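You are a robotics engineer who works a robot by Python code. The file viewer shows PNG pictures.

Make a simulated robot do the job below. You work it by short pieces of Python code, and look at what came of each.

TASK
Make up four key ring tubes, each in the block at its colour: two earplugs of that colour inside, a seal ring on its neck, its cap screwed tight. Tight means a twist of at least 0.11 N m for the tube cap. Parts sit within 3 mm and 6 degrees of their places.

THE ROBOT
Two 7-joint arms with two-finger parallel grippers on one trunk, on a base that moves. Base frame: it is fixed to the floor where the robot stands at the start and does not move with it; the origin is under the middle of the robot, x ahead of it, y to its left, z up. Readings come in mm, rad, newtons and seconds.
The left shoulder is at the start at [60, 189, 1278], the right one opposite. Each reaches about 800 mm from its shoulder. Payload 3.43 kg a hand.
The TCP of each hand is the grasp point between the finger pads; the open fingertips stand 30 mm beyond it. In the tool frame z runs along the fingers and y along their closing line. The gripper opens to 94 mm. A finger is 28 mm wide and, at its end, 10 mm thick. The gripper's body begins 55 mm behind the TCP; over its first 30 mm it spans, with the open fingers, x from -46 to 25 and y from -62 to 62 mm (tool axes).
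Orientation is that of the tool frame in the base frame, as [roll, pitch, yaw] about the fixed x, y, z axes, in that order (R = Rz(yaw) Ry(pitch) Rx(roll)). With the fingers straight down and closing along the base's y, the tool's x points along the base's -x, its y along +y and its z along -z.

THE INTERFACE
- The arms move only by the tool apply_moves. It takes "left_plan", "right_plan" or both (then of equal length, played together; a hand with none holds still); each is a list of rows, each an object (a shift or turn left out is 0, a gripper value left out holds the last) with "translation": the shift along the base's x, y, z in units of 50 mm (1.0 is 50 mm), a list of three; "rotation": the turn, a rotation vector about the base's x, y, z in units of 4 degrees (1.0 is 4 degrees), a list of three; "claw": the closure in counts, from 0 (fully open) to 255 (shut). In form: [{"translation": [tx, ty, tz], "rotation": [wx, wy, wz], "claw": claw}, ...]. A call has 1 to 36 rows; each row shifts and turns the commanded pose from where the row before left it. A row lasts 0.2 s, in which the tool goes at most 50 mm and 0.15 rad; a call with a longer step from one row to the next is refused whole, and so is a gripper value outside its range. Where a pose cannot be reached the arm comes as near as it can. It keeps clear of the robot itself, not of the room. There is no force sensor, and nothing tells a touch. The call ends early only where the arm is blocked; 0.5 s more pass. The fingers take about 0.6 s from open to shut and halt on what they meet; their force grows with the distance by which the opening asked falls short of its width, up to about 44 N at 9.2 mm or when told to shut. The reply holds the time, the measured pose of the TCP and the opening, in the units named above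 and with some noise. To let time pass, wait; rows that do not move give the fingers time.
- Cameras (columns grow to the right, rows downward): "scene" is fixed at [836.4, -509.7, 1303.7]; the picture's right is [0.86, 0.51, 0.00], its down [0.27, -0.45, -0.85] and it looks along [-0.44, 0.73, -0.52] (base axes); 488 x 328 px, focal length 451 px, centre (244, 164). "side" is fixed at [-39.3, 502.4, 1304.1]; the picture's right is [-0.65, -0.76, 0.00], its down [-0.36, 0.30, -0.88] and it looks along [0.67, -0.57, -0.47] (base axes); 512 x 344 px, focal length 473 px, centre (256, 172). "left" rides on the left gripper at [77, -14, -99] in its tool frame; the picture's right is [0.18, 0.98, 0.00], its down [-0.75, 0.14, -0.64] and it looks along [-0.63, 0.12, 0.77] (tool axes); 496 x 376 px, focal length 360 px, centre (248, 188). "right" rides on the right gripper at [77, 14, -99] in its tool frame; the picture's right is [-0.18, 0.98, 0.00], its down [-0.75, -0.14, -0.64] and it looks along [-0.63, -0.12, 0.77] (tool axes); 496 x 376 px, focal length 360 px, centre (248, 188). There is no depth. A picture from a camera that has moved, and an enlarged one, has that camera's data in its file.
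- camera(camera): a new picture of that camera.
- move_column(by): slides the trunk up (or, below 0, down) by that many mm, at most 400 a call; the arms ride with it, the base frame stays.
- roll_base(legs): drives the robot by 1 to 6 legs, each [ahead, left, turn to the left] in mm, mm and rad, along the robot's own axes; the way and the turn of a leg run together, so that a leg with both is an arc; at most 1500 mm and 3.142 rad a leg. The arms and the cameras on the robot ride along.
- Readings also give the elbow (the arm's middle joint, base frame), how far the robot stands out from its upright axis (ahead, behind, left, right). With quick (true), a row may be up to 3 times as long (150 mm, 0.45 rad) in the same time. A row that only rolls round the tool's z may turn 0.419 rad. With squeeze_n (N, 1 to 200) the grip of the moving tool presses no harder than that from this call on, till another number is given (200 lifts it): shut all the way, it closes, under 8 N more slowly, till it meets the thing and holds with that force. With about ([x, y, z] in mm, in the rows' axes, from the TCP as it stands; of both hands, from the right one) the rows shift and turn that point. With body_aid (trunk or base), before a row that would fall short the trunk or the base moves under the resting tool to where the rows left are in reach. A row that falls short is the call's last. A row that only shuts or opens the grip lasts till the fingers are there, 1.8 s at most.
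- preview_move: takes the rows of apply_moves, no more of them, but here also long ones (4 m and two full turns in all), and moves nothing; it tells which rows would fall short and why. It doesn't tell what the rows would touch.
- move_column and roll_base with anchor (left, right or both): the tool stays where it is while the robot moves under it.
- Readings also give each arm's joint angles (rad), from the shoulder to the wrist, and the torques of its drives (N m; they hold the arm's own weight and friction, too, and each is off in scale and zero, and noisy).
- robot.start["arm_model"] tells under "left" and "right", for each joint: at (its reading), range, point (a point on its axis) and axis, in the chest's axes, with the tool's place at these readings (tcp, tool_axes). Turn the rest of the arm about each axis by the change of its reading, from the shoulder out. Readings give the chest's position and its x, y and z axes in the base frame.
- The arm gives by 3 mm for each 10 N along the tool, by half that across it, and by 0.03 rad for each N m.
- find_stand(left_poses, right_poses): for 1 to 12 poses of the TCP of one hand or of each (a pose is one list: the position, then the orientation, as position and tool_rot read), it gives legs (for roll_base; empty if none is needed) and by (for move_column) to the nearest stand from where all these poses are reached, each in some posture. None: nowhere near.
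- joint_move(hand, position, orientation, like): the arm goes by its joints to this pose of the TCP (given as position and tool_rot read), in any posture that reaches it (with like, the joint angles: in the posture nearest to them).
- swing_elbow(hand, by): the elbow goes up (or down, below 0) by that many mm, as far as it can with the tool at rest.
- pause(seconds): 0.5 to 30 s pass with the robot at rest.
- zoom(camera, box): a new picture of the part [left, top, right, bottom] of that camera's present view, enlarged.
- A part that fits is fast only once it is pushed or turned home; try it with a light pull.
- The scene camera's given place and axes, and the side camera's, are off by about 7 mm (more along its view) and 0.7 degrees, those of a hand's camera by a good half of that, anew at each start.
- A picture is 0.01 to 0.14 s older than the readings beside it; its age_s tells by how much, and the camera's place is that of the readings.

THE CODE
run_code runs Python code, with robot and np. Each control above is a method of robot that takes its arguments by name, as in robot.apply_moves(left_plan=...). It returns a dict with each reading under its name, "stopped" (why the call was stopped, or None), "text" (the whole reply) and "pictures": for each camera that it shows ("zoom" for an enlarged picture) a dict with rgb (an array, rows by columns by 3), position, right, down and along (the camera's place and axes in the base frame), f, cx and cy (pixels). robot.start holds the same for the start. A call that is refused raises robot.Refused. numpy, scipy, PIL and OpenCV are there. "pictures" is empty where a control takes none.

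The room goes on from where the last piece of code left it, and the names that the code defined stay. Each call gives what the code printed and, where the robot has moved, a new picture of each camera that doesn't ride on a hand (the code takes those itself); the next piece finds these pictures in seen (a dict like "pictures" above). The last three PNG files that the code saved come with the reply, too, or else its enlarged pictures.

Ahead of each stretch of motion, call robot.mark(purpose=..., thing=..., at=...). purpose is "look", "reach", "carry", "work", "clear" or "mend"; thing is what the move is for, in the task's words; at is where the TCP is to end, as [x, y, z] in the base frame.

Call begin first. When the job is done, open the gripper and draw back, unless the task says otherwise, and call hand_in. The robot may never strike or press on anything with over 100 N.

Request:
begin()

```text
The code runs in /workdir/runs/start0.
t: 0.0
left_position: [503.4, 259.3, 1004.3]
left_tool_rot: [-3.141, -0.002, 3.141]
left_gripper_width: 93.8
left_joint angles: [0.154, 0.806, 0.332, 1.443, 0.0, 0.56, -0.155]
left_joint torques: [-1.58, -15.07, -9.58, -3.89, 0.29, 0.11, -0.07]
left_elbow: [329.3, 228.3, 1422.8]
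right_position: [343.1, -60.9, 1086.7]
right_tool_rot: [3.141, -0.002, 3.141]
right_gripper_width: 94.0
right_joint angles: [-0.422, 0.365, 0.281, 2.128, -0.002, 0.367, 0.422]
right_joint torques: [-0.04, -9.79, -7.29, -2.45, -0.03, 0.02, -0.07]
right_elbow: [223.4, -113.0, 1534.5]
trunk travel left (down, up): [-850.0, 140.0]
robot x, y, heading: [2.0, -1.5, -0.001]
stands out: [551.0, 230.0, 320.0, 275.0]
chest position: [2.0, 0.3, 1277.3]
chest axes: [[1.0, 0.0, -0.0018], [0.0, 1.0, -0.0006], [0.0018, 0.0006, 1.0]]
at 0 s; pictures: scene, side
```

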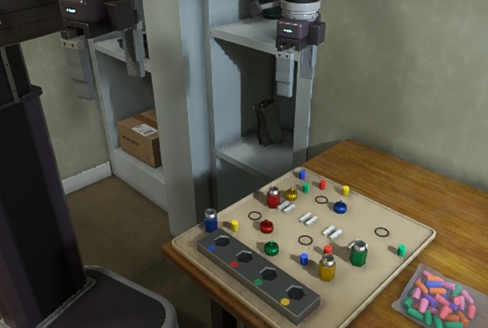

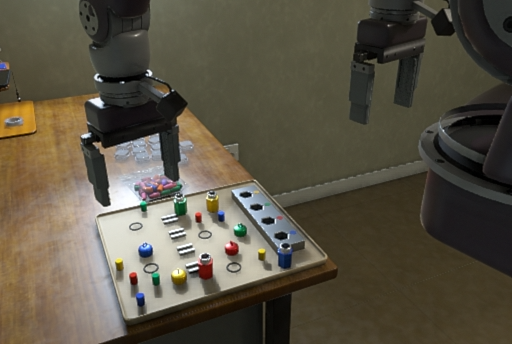

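```python
from PIL import Image
import json
print(robot.start.keys())
print(robot.start['arm_model'])
def save(p,name,s=1):
    im=Image.fromarray(p['rgb'])
    if s!=1: im=im.resize((int(im.width*s),int(im.height*s)),Image.LANCZOS)
    im.save(name)
z1=robot.zoom(camera='scene',box=[165,155,445,328])['pictures']['zoom']
z2=robot.zoom(camera='side',box=[90,170,340,335])['pictures']['zoom']
print(z1['rgb'].shape,{k:v for k,v in z1.items() if k!='rgb'})
print(z2['rgb'].shape,{k:v for k,v in z2.items() if k!='rgb'})
save(z1,'a.png',2);save(z2,'b.png',2)
```

```text
dict_keys(['stopped', 'text', 't', 'left_position', 'left_tool_rot', 'left_gripper_width', 'left_joint angles', 'left_joint torques', 'left_elbow', 'right_position', 'right_tool_rot', 'right_gripper_width', 'right_joint angles', 'right_joint torques', 'right_elbow', 'trunk travel left (down, up)', 'robot x, y, heading', 'stands out', 'chest position', 'chest axes', 'pictures', 'arm_model'])
{'left': {'at': [0.15429, 0.80634, 0.33196, 1.44269, 0.00017, 0.55973, -0.15446], 'range': [[-2.25147, 2.25147], [-0.31416, 2.70526], [-0.45379, 1.65806], [0.03491, 2.56563], [-2.86234, 2.86234], [-2.00713, 0.95993], [-3.00197, 3.00197]], 'point': [[57.8, 188.1, -99.4], [57.7, 188.0, 0.6], [170.7, 205.6, 110.7], [327.4, 229.9, 146.1], [402.0, 241.6, 91.4], [498.9, 256.7, -64.2], [499.1, 256.7, -134.2]], 'axis': [[-0.0018, -0.0006, 1.0], [-0.1537, 0.9881, 0.0003], [-0.1537, 0.9881, 0.0003], [-0.1537, 0.9881, 0.0003], [-0.527, -0.0822, 0.8459], [-0.1538, 0.9881, 0.0002], [-0.0028, -0.0007, 1.0]], 'slides': [False, False, False, False, False, False, False], 'tcp': [499.5, 256.8, -269.2], 'tool_axes': [[-1.0, 0.0001, -0.0028], [0.0001, 1.0, 0.0007], [0.0028, 0.0007, -1.0]]}, 'right': {'at': [-0.42185, 0.36495, 0.2817, 2.12703, -0.00105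, 0.36704, 0.42272], 'range': [[-2.25147, 2.25147], [-0.31416, 2.70526], [-0.45379, 1.65806], [0.03491, 2.56563], [-2.86234, 2.86234], [-2.00713, 0.95993], [-3.00197, 3.00197]], 'point': [[57.8, -189.6, -99.6], [57.7, -189.6, 0.4], [109.1, -166.5, 148.8], [221.4, -116.1, 254.8], [279.5, -90.0, 186.7], [340.1, -62.9, 15.2], [340.3, -62.8, -54.8]], 'axis': [[0.0018, 0.0006, -1.0], [-0.4094, 0.9124, -0.0002], [-0.4094, 0.9124, -0.0002], [-0.4094, 0.9124, -0.0002], [0.3298, 0.1478, -0.9324], [-0.4103, 0.912, -0.0006], [0.0026, 0.0006, -1.0]], 'slides': [False, False, False, False, False, False, False], 'tcp': [340.7, -62.7, -189.8], 'tool_axes': [[-1.0, -0.0001, -0.0026], [-0.0001, 1.0, 0.0006], [0.0026, 0.0006, -1.0]]}}
(328, 488, 3) {'position': array([ 836.4, -509.7, 1303.7]), 'right': array([0.8581, 0.5135, 0.    ]), 'down': array([ 0.267 , -0.4462, -0.8542]), 'along': array([-0.4386,  0.733 , -0.52  ]), 'f': 785.3, 'cx': 137.7, 'cy': 42.2, 'age_s': 0.054}
(344, 512, 3) {'position': array([ -39.3,  502.4, 1304.1]), 'right': array([-0.6465, -0.7629,  0.    ]), 'down': array([-0.359 ,  0.3042, -0.8823]), 'along': array([ 0.6732, -0.5704, -0.4706]), 'f': 967.8, 'cx': 340.0, 'cy': 7.1, 'age_s': 0.049}
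at 0 s; pictures: a.png, b.png
```

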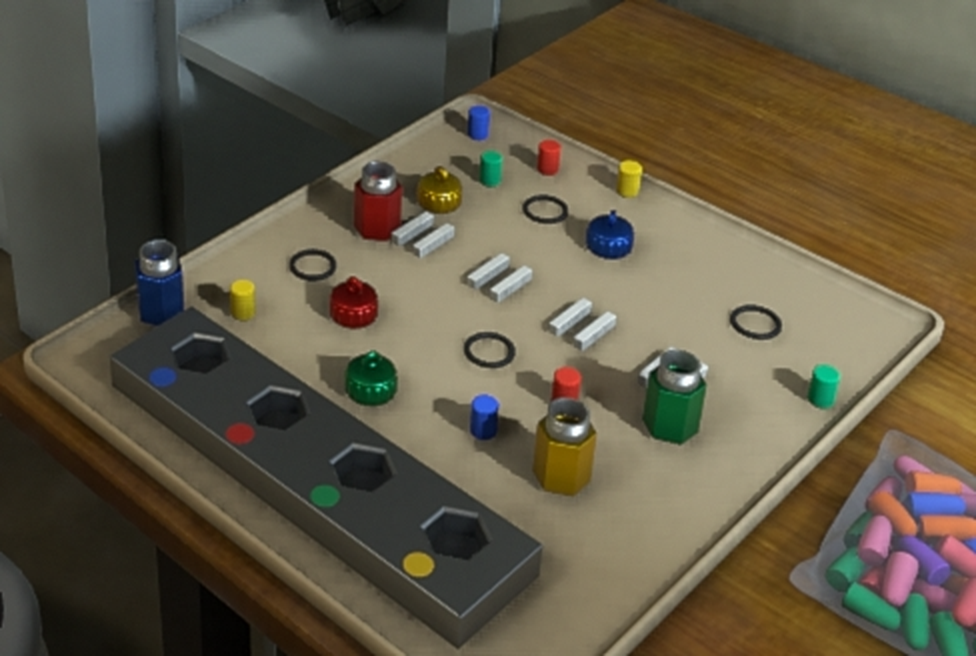

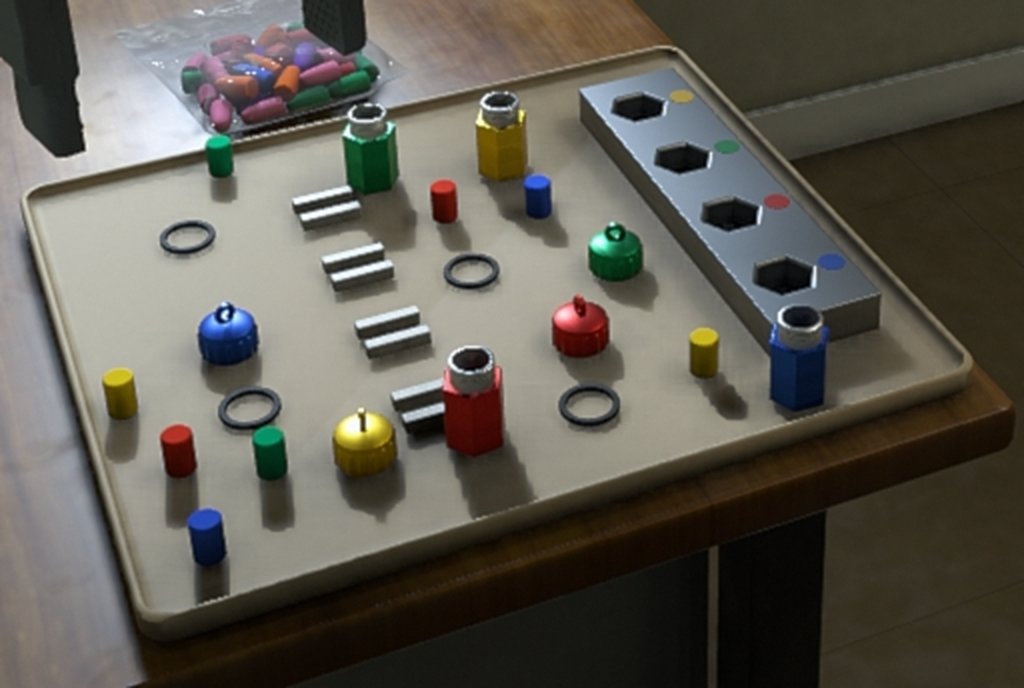

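```python
pl=robot.camera(camera='left')['pictures']['left']
pr=robot.camera(camera='right')['pictures']['right']
for p in (pl,pr): print({k:v for k,v in p.items() if k!='rgb'})
save(pl,'a.png',2);save(pr,'b.png',2)
```

```text
{'position': array([ 427. ,  242. , 1103.3]), 'right': array([-0.1857,  0.9826,  0.0014]), 'down': array([0.7542, 0.1416, 0.6413]), 'along': array([ 0.6299,  0.1201, -0.7673]), 'f': 360.4, 'cx': 248.0, 'cy': 188.0, 'age_s': 0.033}
{'position': array([ 268.1,  -46.2, 1184.8]), 'right': array([ 1.840e-01,  9.829e-01, -7.000e-04]), 'down': array([ 0.7532, -0.1406,  0.6425]), 'along': array([ 0.6316, -0.1187, -0.7663]), 'f': 360.4, 'cx': 248.0, 'cy': 188.0, 'age_s': 0.045}
at 0 s; pictures: a.png, b.png
```

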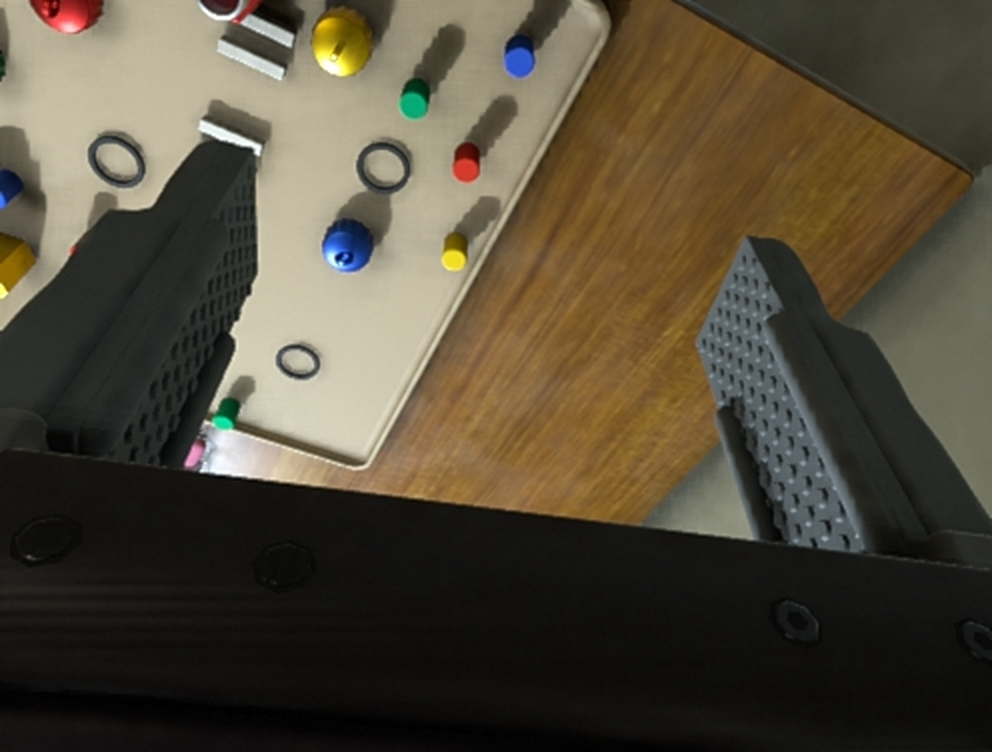

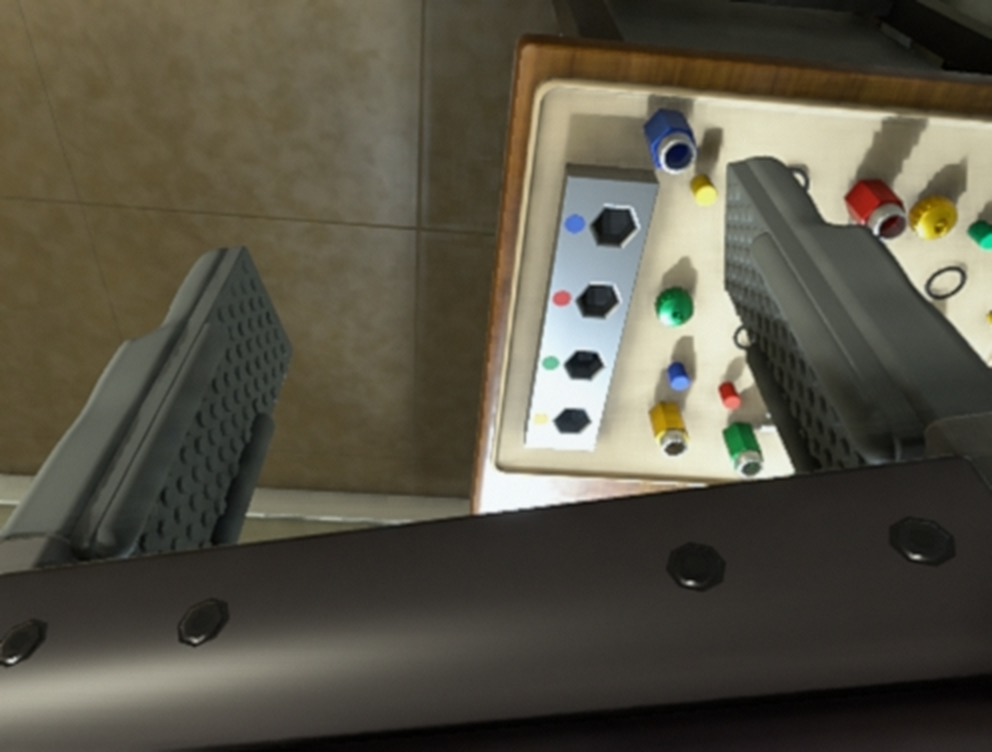

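```python
def Z(cam,box): return robot.zoom(camera=cam,box=list(box))['pictures']['zoom']
a=Z('scene',[310,235,391,290]);b=Z('side',[180,235,265,292]);c=Z('scene',[190,200,290,267])
save(a,'a.png',2);save(b,'b.png',2);save(c,'c.png',2)
```

```text
at 0 s; pictures: a.png, b.png, c.png
```

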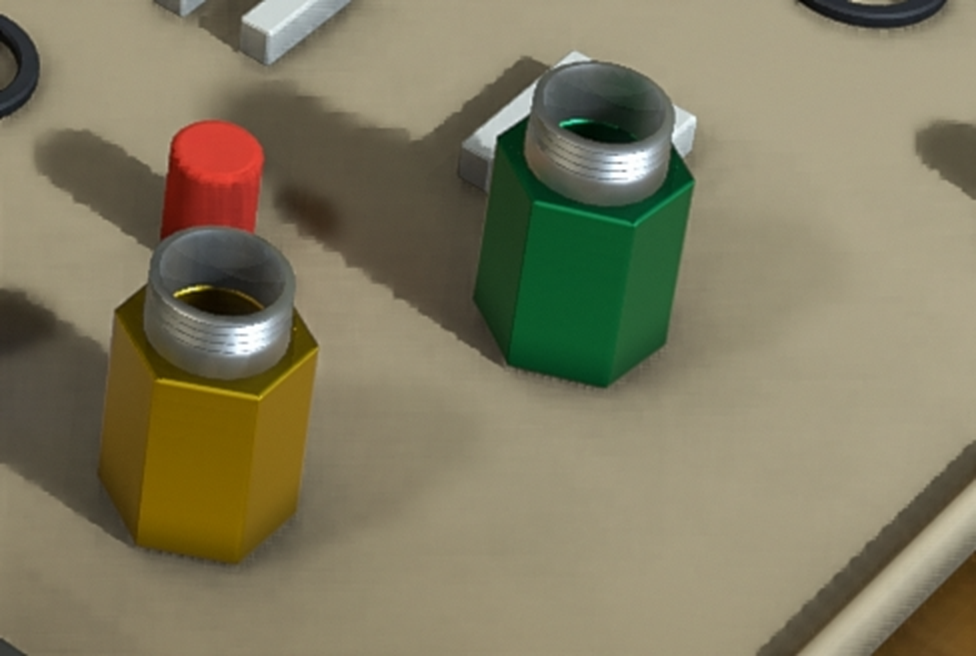

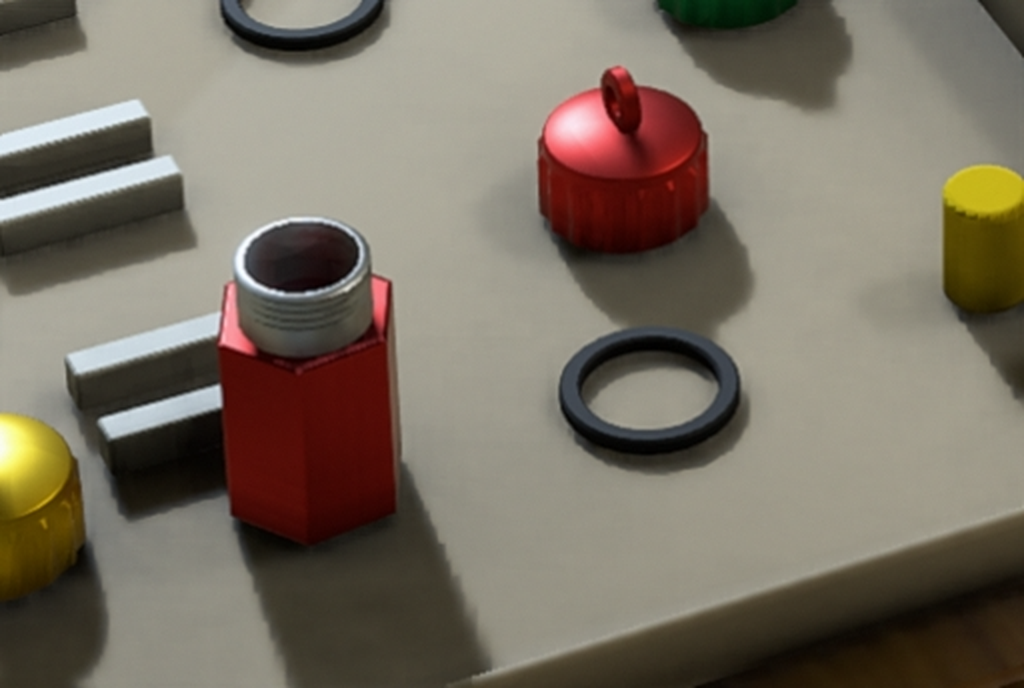

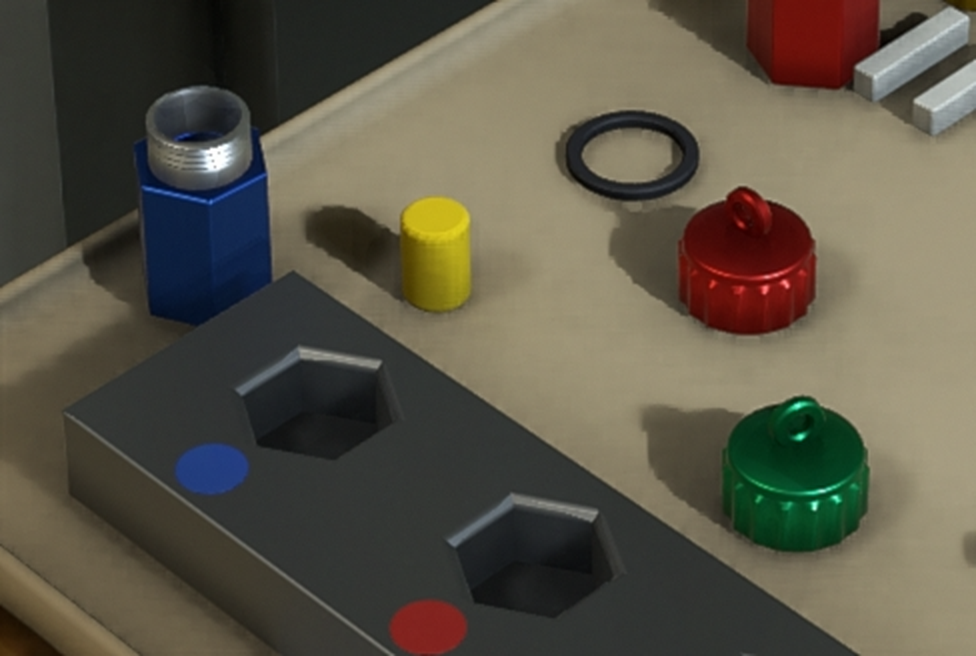

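```python
import cv2
SZ={'scene':(488,328),'side':(512,344),'left':(496,376),'right':(496,376)}
def mosaic(cam,box,S=6):
    W,H=SZ[cam]
    p0=robot.camera(camera=cam)['pictures'][cam]
    l,t,r,b=box
    out=np.zeros((int((b-t)*S),int((r-l)*S),3),np.uint8)
    tw,th=W/S,H/S
    nx=int(np.ceil((r-l)/(tw-2)));ny=int(np.ceil((b-t)/(th-2)))
    for j in range(ny):
        for i in range(nx):
            x0=min(l+i*(tw-2),W-tw);y0=min(t+j*(th-2),H-th)
            z=Z(cam,[x0,y0,x0+tw,y0+th])
            k=z['f']/p0['f']
            # out continuous coords U=(u-l)*S ; zoom continuous uz=(u-cx0)*k+cx
            a=k/S
            bx=(l-p0['cx'])*k+z['cx'];by=(t-p0['cy'])*k+z['cy']
            M=np.array([[a,0,bx+0.5*a-0.5],[0,a,by+0.5*a-0.5]])
            w=cv2.warpAffine(z['rgb'],M,(out.shape[1],out.shape[0]),flags=cv2.INTER_LINEAR|cv2.WARP_INVERSE_MAP)
            m=cv2.warpAffine(np.full(z['rgb'].shape[:2],255,np.uint8),M,(out.shape[1],out.shape[0]),flags=cv2.INTER_LINEAR|cv2.WARP_INVERSE_MAP)
            out[m==255]=w[m==255]
    q=dict(p0);q['rgb']=out;q['f']=p0['f']*S;q['cx']=(p0['cx']-l)*S;q['cy']=(p0['cy']-t)*S
    return q
M0={}
M0['scene']=mosaic('scene',[165,160,445,328])
M0['side']=mosaic('side',[90,175,340,335])
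save(M0['scene'],'a.png');save(M0['side'],'b.png')
print(robot.pause.__doc__)
```

```text
None
at 0 s; pictures: a.png, b.png
```

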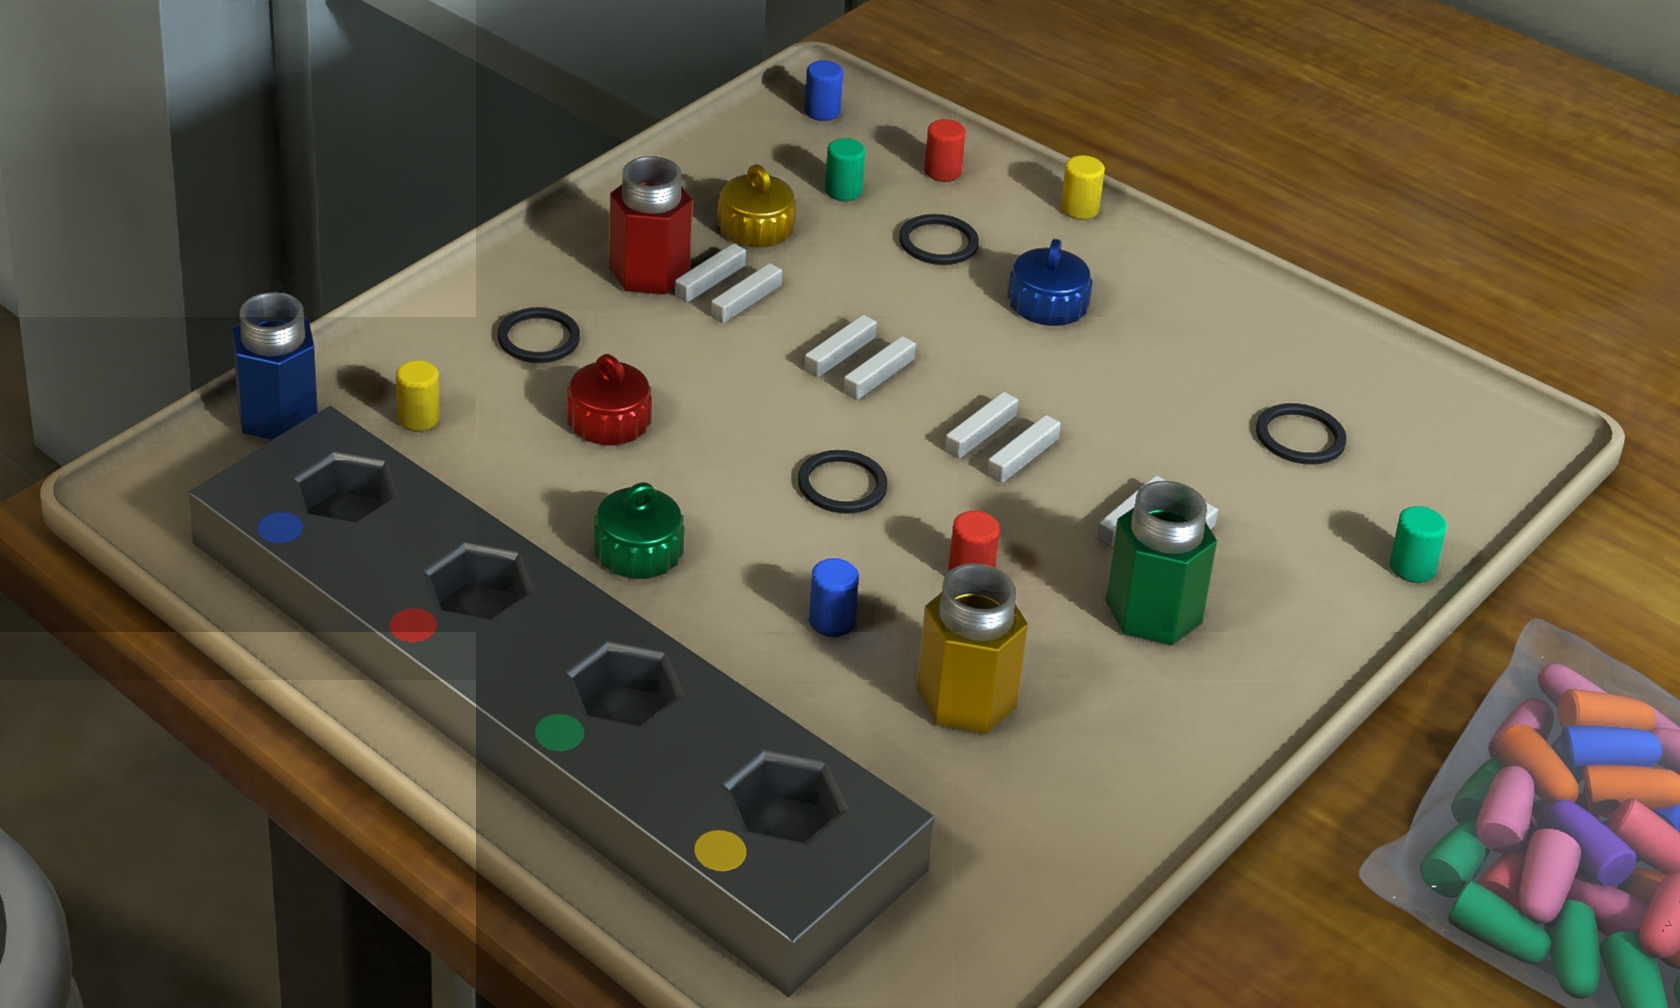

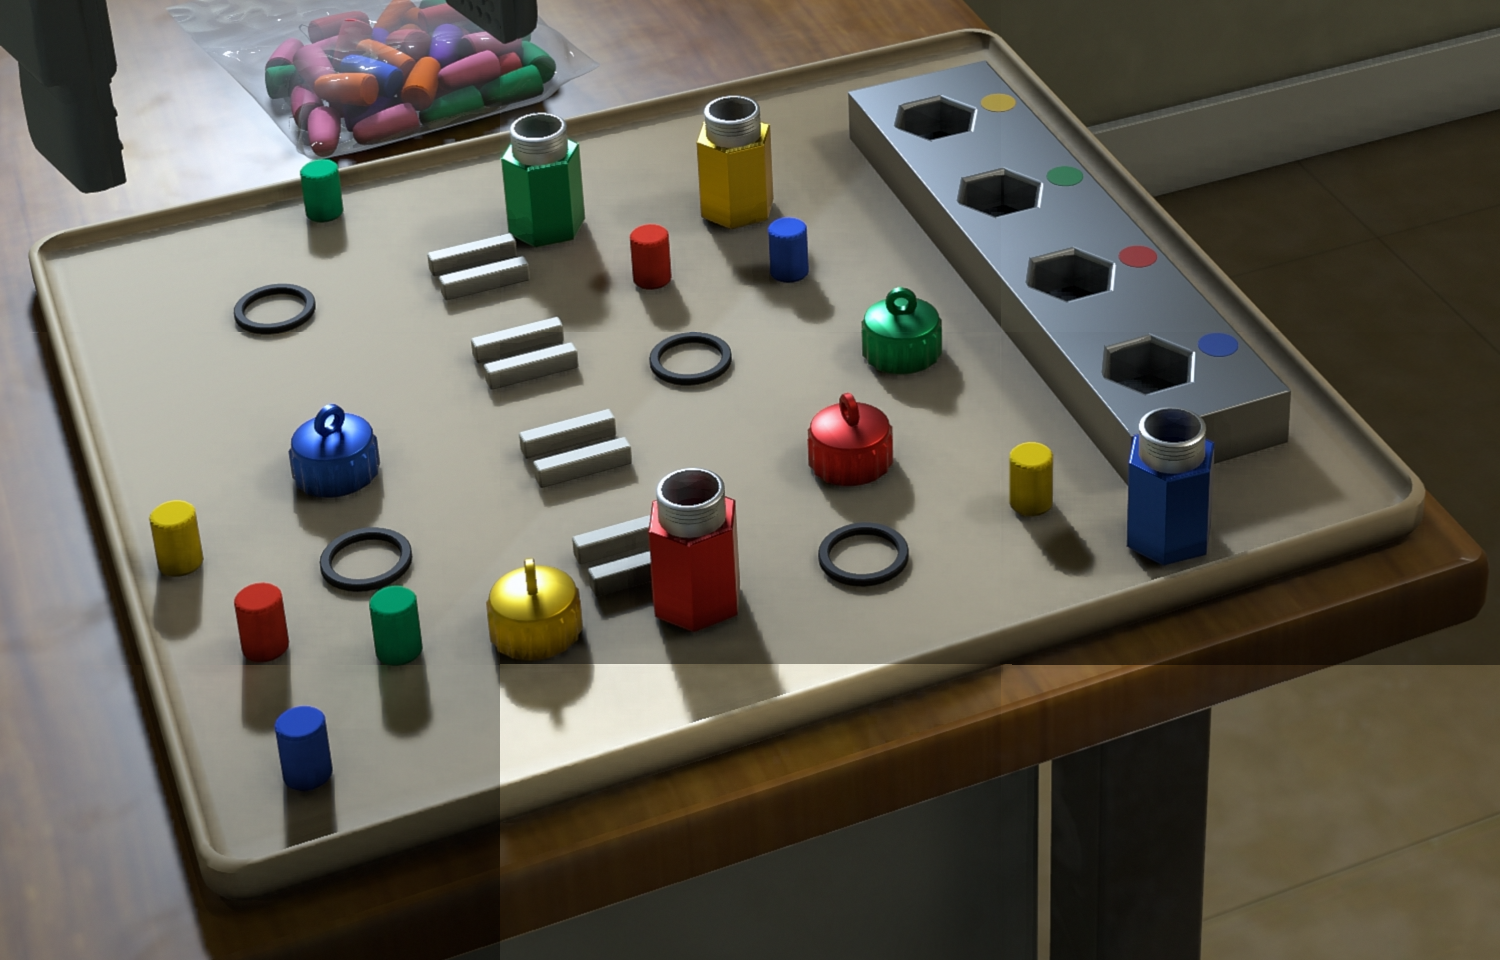

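```python
M0['left']=mosaic('left',[0,0,320,250],S=4)
M0['right']=mosaic('right',[240,20,496,260],S=5)
save(M0['left'],'a.png');save(M0['right'],'b.png')
R0=robot.start
```

```text
at 0 s; pictures: a.png, b.png
```

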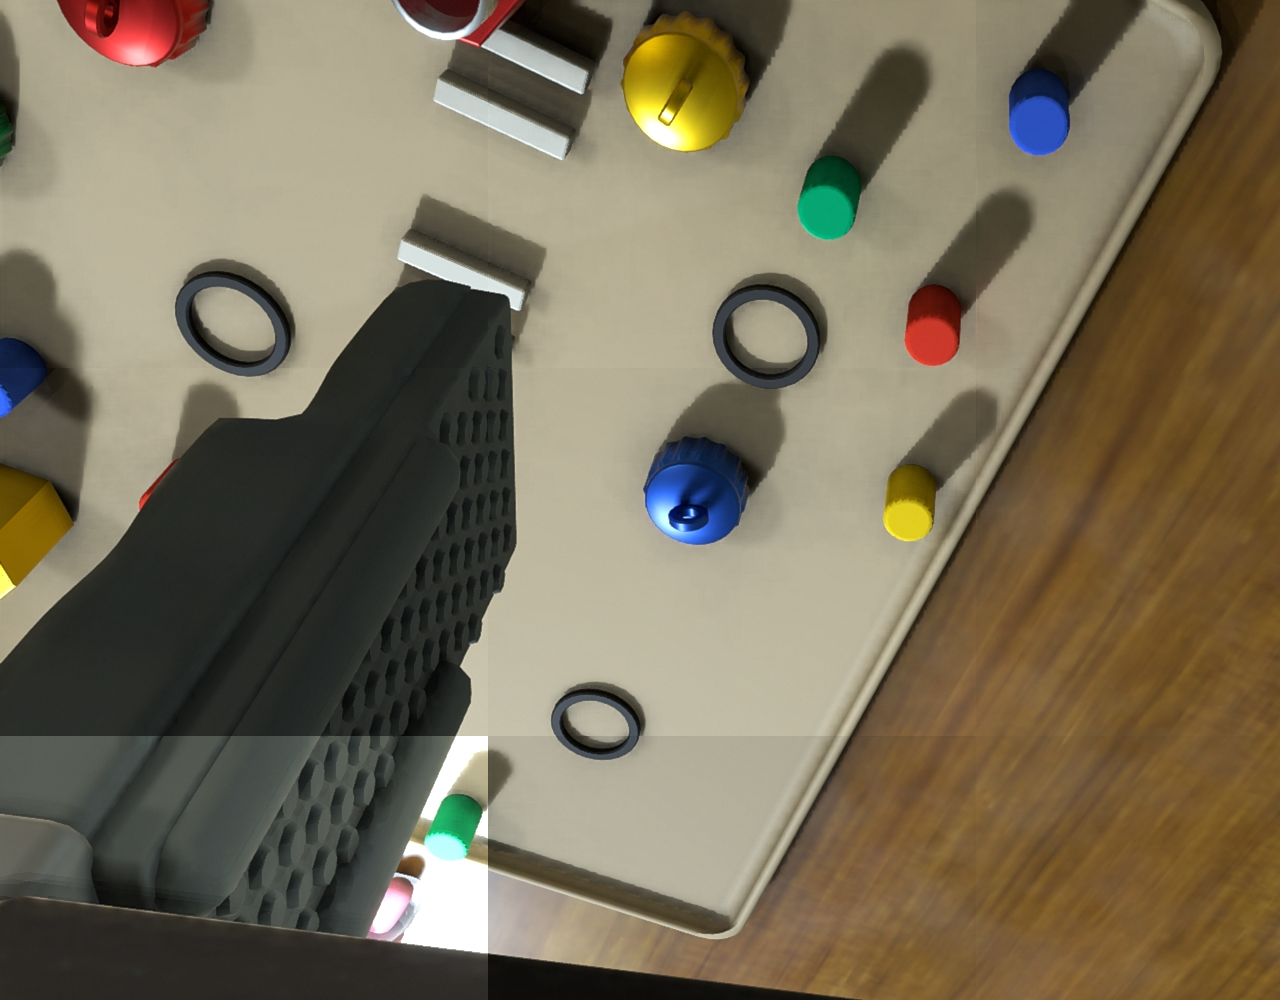

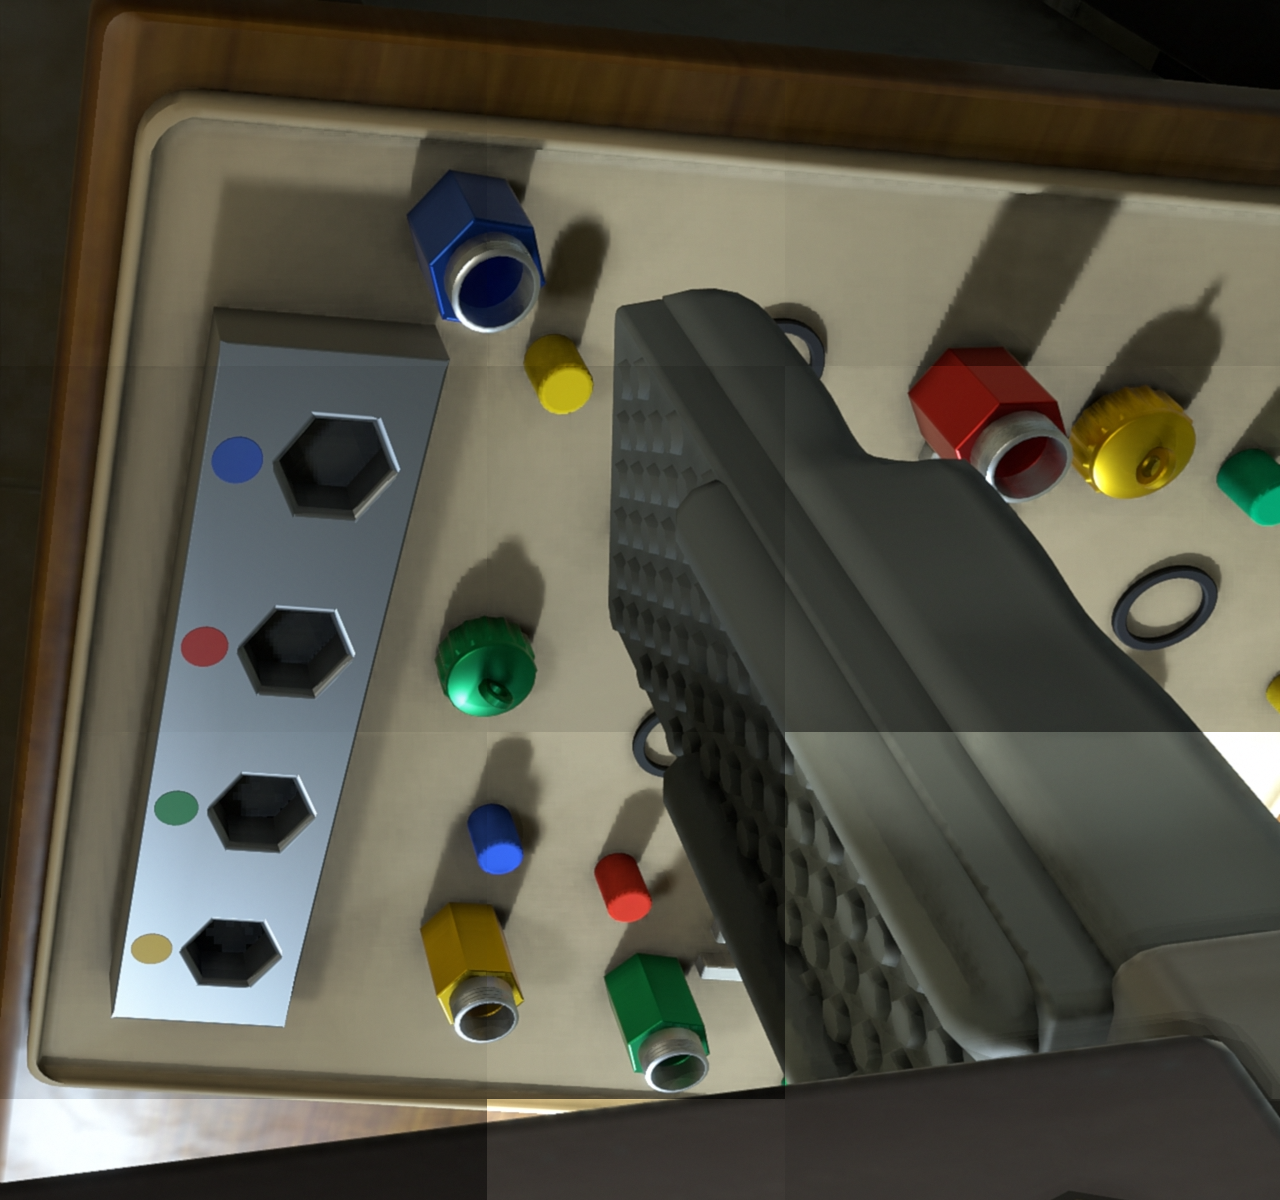

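```python
from scipy.spatial.transform import Rotation as Rot
from scipy.optimize import least_squares
obs={'scene':dict(dB=(280.5,528),dR=(413.5,625),dG=(559.5,733),dY=(720.5,850.5),c00=(191,493),c01=(331,406),c11=(933,817),c10=(792,940),
 pB1=(824.5,72),pR1=(946.5,132),pG1=(846,151),pY1=(1085,168),pY2=(417.5,375),pB2=(835,574),pR2=(976,526),pG2=(1422,521),
 nB=(272,310),nR=(652,172),nY=(979,586),nG=(1171,501),r1=(538.5,334),r2=(938.5,238.5),r3=(843,481),r4=(1301,433)),
'side':dict(dY=(998,102),dG=(1064.5,176),dR=(1138,256.5),dB=(1218,344.5),c11=(849,92),c10=(987,62),c00=(1289,392),
 pG2=(320.5,170),pR2=(649.5,236),pB2=(788,229),pY2=(1031,455),pY1=(173,515),pR1=(259.5,598),pG1=(393.5,602),pB1=(301,722),
 nG=(538,127),nY=(732,109),nR=(691,487),nB=(1172,426),r4=(274.5,308.5),r3=(690.5,358),r2=(366,558.5),r1=(863.5,553.5)),
'left':dict(pB1=(1039,126),pG1=(827,211),pR1=(932,340),pY1=(908,520),pG2=(447,844),r2=(766,336),r3=(233.5,323.5),r4=(596,724)),
'right':dict(dB=(237.5,459.5),dR=(204.5,646),dG=(176.5,807.5),dY=(151.5,948),c00=(219,342),c01=(449,361),c11=(285,1026),c10=(114,1016),
 pY2=(565,390),pB2=(499,856),pR2=(629,905),nB=(495,290),nR=(1028,465),nY=(486,1018),nG=(677,1069),r2=(1165,607))}
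def axes(p):
    A=np.array([p['right'],p['down'],p['along']]).T
    u,s,vt=np.linalg.svd(A);return u@vt
def corr(p,d):
    A=axes(p);q=dict(p)
    q['position']=np.array(p['position'])+A@d[:3]
    A=A@Rot.from_rotvec(d[3:6]).as_matrix()
    q['right'],q['down'],q['along']=A.T
    return q
def proj(p,X):
    X=np.asarray(X,float)-p['position']
    z=X@p['along']
    return np.stack([p['cx']+p['f']*(X@p['right'])/z,p['cy']+p['f']*(X@p['down'])/z],-1)
def ray(p,uv):
    uv=np.asarray(uv,float)
    d=((uv[...,0:1]-p['cx'])/p['f'])*p['right']+((uv[...,1:2]-p['cy'])/p['f'])*p['down']+p['along']
    return d/np.linalg.norm(d,axis=-1,keepdims=True)
def onz(p,uv,z):
    d=ray(p,uv);return p['position']+d*((z-p['position'][2])/d[...,2:3])
def tri(l):
    A=np.zeros((3,3));b=np.zeros(3)
    for p,uv in l:
        d=ray(p,uv);P=np.eye(3)-np.outer(d,d);A+=P;b+=P@p['position']
    return np.linalg.solve(A,b)
names=sorted(obs['scene'])
cams=list(obs)
X0=np.array([tri([(M0[c],obs[c][n]) for c in cams if n in obs[c]]) for n in names])
sig={'scene':(4,.007),'side':(4,.007),'left':(2.3,.004),'right':(2.3,.004)}
groups=[[n for n in names if n[0] in g] for g in ('dc','p','n','r')]
def res(x):
    r=[];X=x[24:].reshape(-1,3)
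    for i,c in enumerate(cams):
        d=x[6*i:6*i+6];q=corr(M0[c],d)
        r+=list(d[:3]/sig[c][0])+list(d[3:]/sig[c][1])
        for n,uv in obs[c].items(): r+=list((proj(q,X[names.index(n)])-uv)/1.0)
    for g in groups:
        z=np.array([X[names.index(n),2] for n in g]);r+=list((z-z.mean())/0.2)
    return np.array(r)
s=least_squares(res,np.r_[np.zeros(24),X0.ravel()],x_scale='jac')
np.set_printoptions(precision=2,suppress=True,linewidth=160)
print(s.cost,len(s.fun))
D={c:s.x[6*i:6*i+6] for i,c in enumerate(cams)}
for c in cams: print(c,D[c][:3],np.degrees(D[c][3:]))
P=dict(zip(names,s.x[24:].reshape(-1,3)))
for n in names: print(n,P[n],[ (proj(corr(M0[c],D[c]),P[n])-obs[c][n]).round(1).tolist() for c in cams if n in obs[c]])
C0={c:corr(M0[c],D[c]) for c in cams}
```

```text
30.02150303213942 190
scene [-0.59  2.74 -2.33] [0.18 0.25 0.84]
side [ 1.54 -0.84  4.38] [ 0.13 -0.23  0.04]
left [0.7  0.45 0.26] [-0.38 -0.03 -0.22]
right [ 1.28 -0.91 -1.71] [0.3  0.27 0.13]
c00 [455.87 -34.03 776.78] [[-1.1, -0.2], [0.3, -1.5], [1.1, 0.3]]
c01 [470.57  19.67 777.06] [[0.7, -0.0], [-0.4, -0.5]]
c10 [676.15 -95.04 777.03] [[-0.2, 0.0], [-1.4, -0.9], [-0.7, -1.1]]
c11 [691.1  -41.82 776.99] [[0.9, -0.9], [-0.1, 0.0], [-1.4, -0.8]]
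dB [487.5  -33.65 777.03] [[0.1, -0.5], [-0.4, 0.7], [-0.7, 0.2]]
dG [595.46 -63.71 777.02] [[0.4, -0.2], [0.2, 0.2], [-0.3, -0.1]]
dR [541.36 -48.65 777.05] [[-0.1, 0.1], [-0.3, 0.3], [-0.2, -0.1]]
dY [649.34 -78.72 777.1 ] [[0.2, 0.3], [0.3, 0.7], [0.2, -0.0]]
nB [444.79  27.13 798.96] [[-0.4, 0.1], [0.2, 0.4], [0.3, 0.5]]
nG [711.21  77.29 798.92] [[-0.6, 0.8], [0.4, -0.1], [1.1, 0.8]]
nR [512.12 151.05 799.  ] [[-0.6, 0.2], [-0.1, 0.7], [0.1, 0.7]]
nY [677.36  19.14 798.92] [[-0.6, 0.5], [0.6, 0.6], [1.0, 1.3]]
pB1 [522.68 270.99 775.37] [[0.7, 0.3], [-0.1, 0.1], [-0.2, -0.5]]
pB2 [633.11  28.65 775.35] [[-0.0, 0.7], [0.4, -0.4], [0.8, -0.3]]
pG1 [549.85 227.77 775.22] [[0.3, -0.6], [0.1, -0.4], [-0.0, -0.2]]
pG2 [770.5  132.62 775.29] [[-0.0, -0.3], [-0.8, 0.8], [-1.1, 0.2]]
pR1 [575.78 255.99 775.26] [[-0.1, -0.4], [-0.5, -0.1], [-0.5, -0.2]]
pR2 [660.22  67.15 775.34] [[0.2, 0.4], [0.1, -0.6], [0.4, -0.6]]
pY1 [625.99 257.96 775.3 ] [[0.4, 0.1], [-0.3, -0.6], [0.0, -0.7]]
pY2 [484.4   47.54 775.35] [[0.6, -0.6], [-0.2, 0.5], [-0.8, -0.2]]
r1 [496.82 102.22 758.98] [[0.1, 0.2], [0.0, 0.2]]
r2 [590.17 215.84 759.02] [[-0.3, 0.4], [0.8, -0.1], [1.0, 0.8], [-0.4, -0.4]]
r3 [612.06  84.44 758.91] [[-0.6, -0.0], [0.6, -0.4], [0.6, 0.6]]
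r4 [726.17 175.24 758.88] [[0.1, -0.4], [0.3, -0.0], [-0.1, 0.2]]
at 0 s; pictures: none, as the robot has not moved
```

```python
def ortho(p,z,c,half,res_=0.1):
    n=int(2*half/res_)
    g=(np.arange(n)+0.5)*res_-half
    # image: up=+x, left=+y
    XX=c[0]-g[:,None]+0*g[None,:];YY=c[1]-g[None,:]+0*g[:,None]
    uv=proj(p,np.stack([XX,YY,np.full_like(XX,z)],-1)).astype(np.float32)-0.5
    return cv2.remap(p['rgb'],uv[...,0],uv[...,1],cv2.INTER_CUBIC)
def grid(im,half,step=5,res_=0.1):
    im=im.copy();n=im.shape[0]
    for k in np.arange(-int(half/step),int(half/step)+1):
        u=int(round((half+k*step)/res_))
        if 0<=u<n:
            col=(255,255,0) if k==0 else (0,255,255)
            im[u,::4]=col;im[::4,u]=col
    return im
cs,cd=C0['scene'],C0['side']
# corners
print('block bottom',tri([(cs,(194,540)),(cd,(1288,440))]))
for n,a,b in [('capB',(1050,270),(333,437)),('capR',(609,384),(850,424)),('capG',(639,512),(902,318)),('capY',(757,195),(533,593))]:
    print(n,tri([(cs,a),(cd,b)]))
ims=[]
for n in ['r1','r3','nY','nR']:
    ims.append(np.vstack([grid(ortho(c,P[n][2],P[n],20),20) for c in (cs,cd)]))
Image.fromarray(np.hstack(ims)).save('a.png')
ims=[]
u=(P['dY']-P['dB']);u/=np.linalg.norm(u);v=np.array([-u[1],u[0],0]);print(np.degrees(np.arctan2(u[1],u[0])))
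for n in 'BRGY':
    ims.append(np.vstack([grid(ortho(c,777,P['d'+n]+v*25,20),20) for c in (cs,cd,C0['right'])]))
Image.fromarray(np.hstack(ims)).save('b.png')
```

```text
block bottom [455.39 -33.82 758.11]
capB [634.24 201.52 771.05]
capR [536.08  76.69 771.67]
capG [571.05  28.72 771.36]
capY [531.99 193.42 771.06]
-15.561982466289123
at 0 s; pictures: a.png, b.png
```

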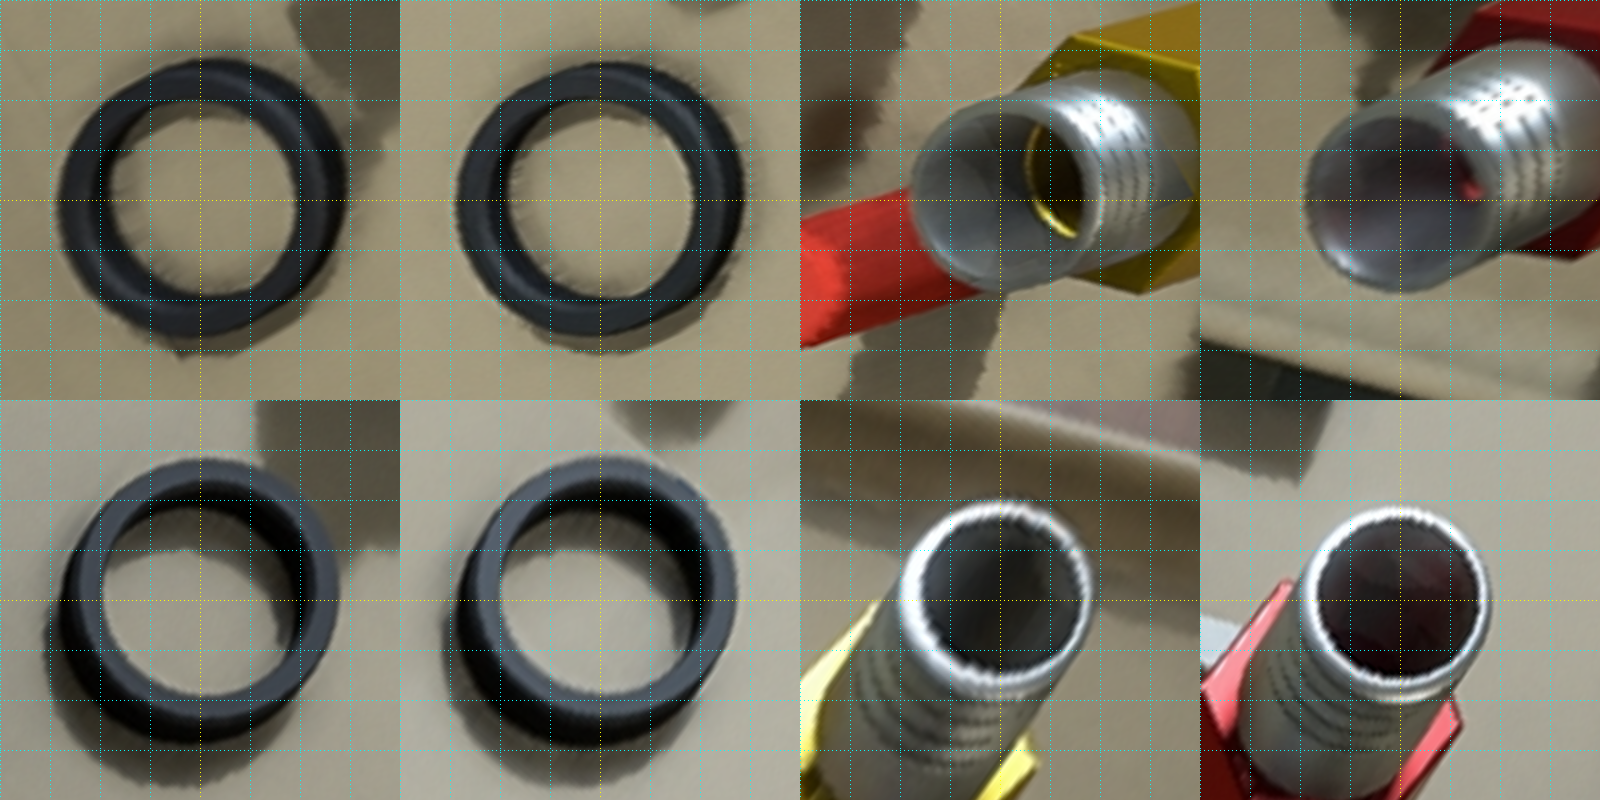

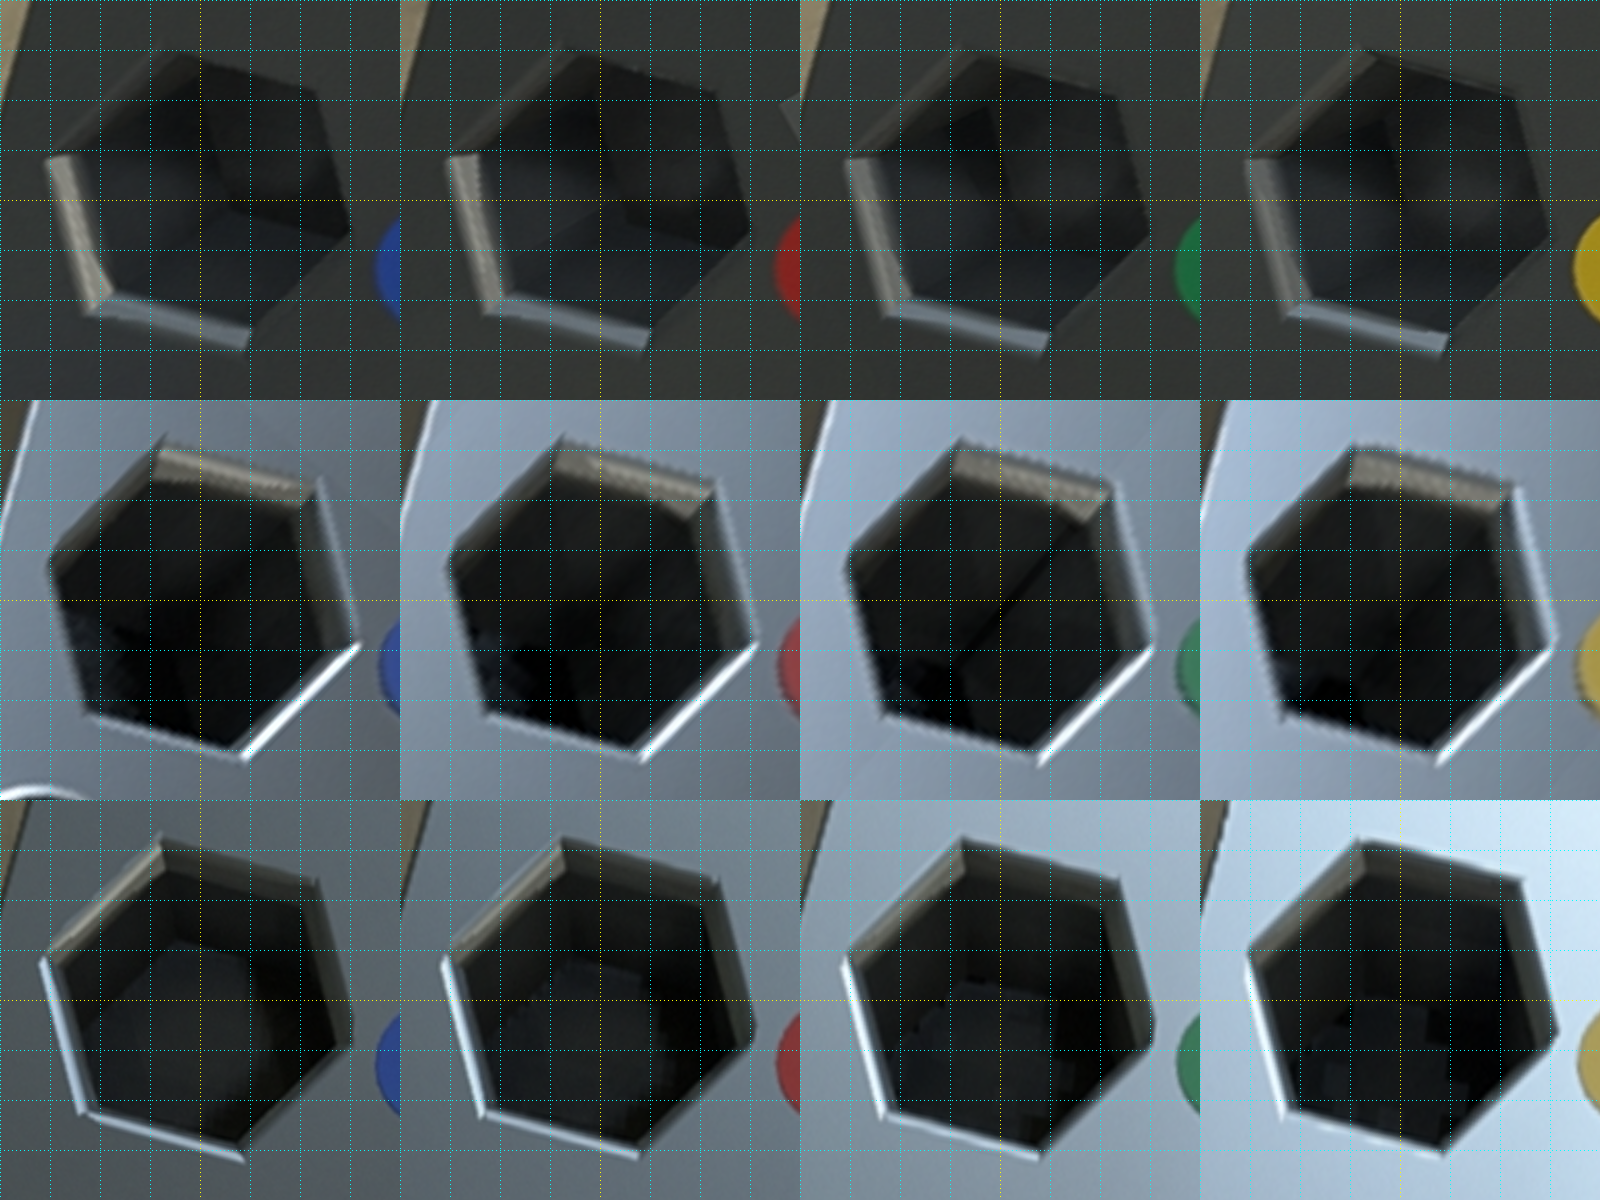

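```python
ims=[]
for n in 'BRGY':
    ims.append(np.vstack([grid(ortho(c,788.5,P['n'+n],20),20) for c in (cs,cd,C0['right'])]))
Image.fromarray(np.hstack(ims)).save('a.png')
def elev(p,c,z0,z1,half=20,res_=0.1):
    d=np.array(c[:2])-p['position'][:2];d/=np.linalg.norm(d);r=np.array([d[1],-d[0]])
    g=(np.arange(int(2*half/res_))+0.5)*res_-half; zz=z1-(np.arange(int((z1-z0)/res_))+0.5)*res_
    X=np.stack([c[0]+r[0]*g[None,:]+0*zz[:,None],c[1]+r[1]*g[None,:]+0*zz[:,None],zz[:,None]+0*g[None,:]],-1)
    uv=proj(p,X).astype(np.float32)-0.5
    im=cv2.remap(p['rgb'],uv[...,0],uv[...,1],cv2.INTER_CUBIC)
    for k in np.arange(-int(half/5),int(half/5)+1):
        u=int(round((half+k*5)/res_))
        if 0<=u<im.shape[1]: im[::4,u]=(255,255,0) if k==0 else (0,255,255)
    for z in np.arange(np.ceil(z0/5)*5,z1,5):
        v=int((z1-z)/res_)
        if v<im.shape[0]:
            im[v,::4]=(0,255,255);cv2.putText(im,str(int(z)),(2,v-2),0,0.4,(255,255,255),1)
    return im
ims=[]
for c in [(536.08,76.69),(634.24,201.52),P['pY2'],P['nY']]:
    ims.append(np.vstack([elev(p,c,745,810 ) for p in (cs,cd)]))
Image.fromarray(np.hstack(ims)).save('b.png')
```

```text
at 0 s; pictures: a.png, b.png
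```

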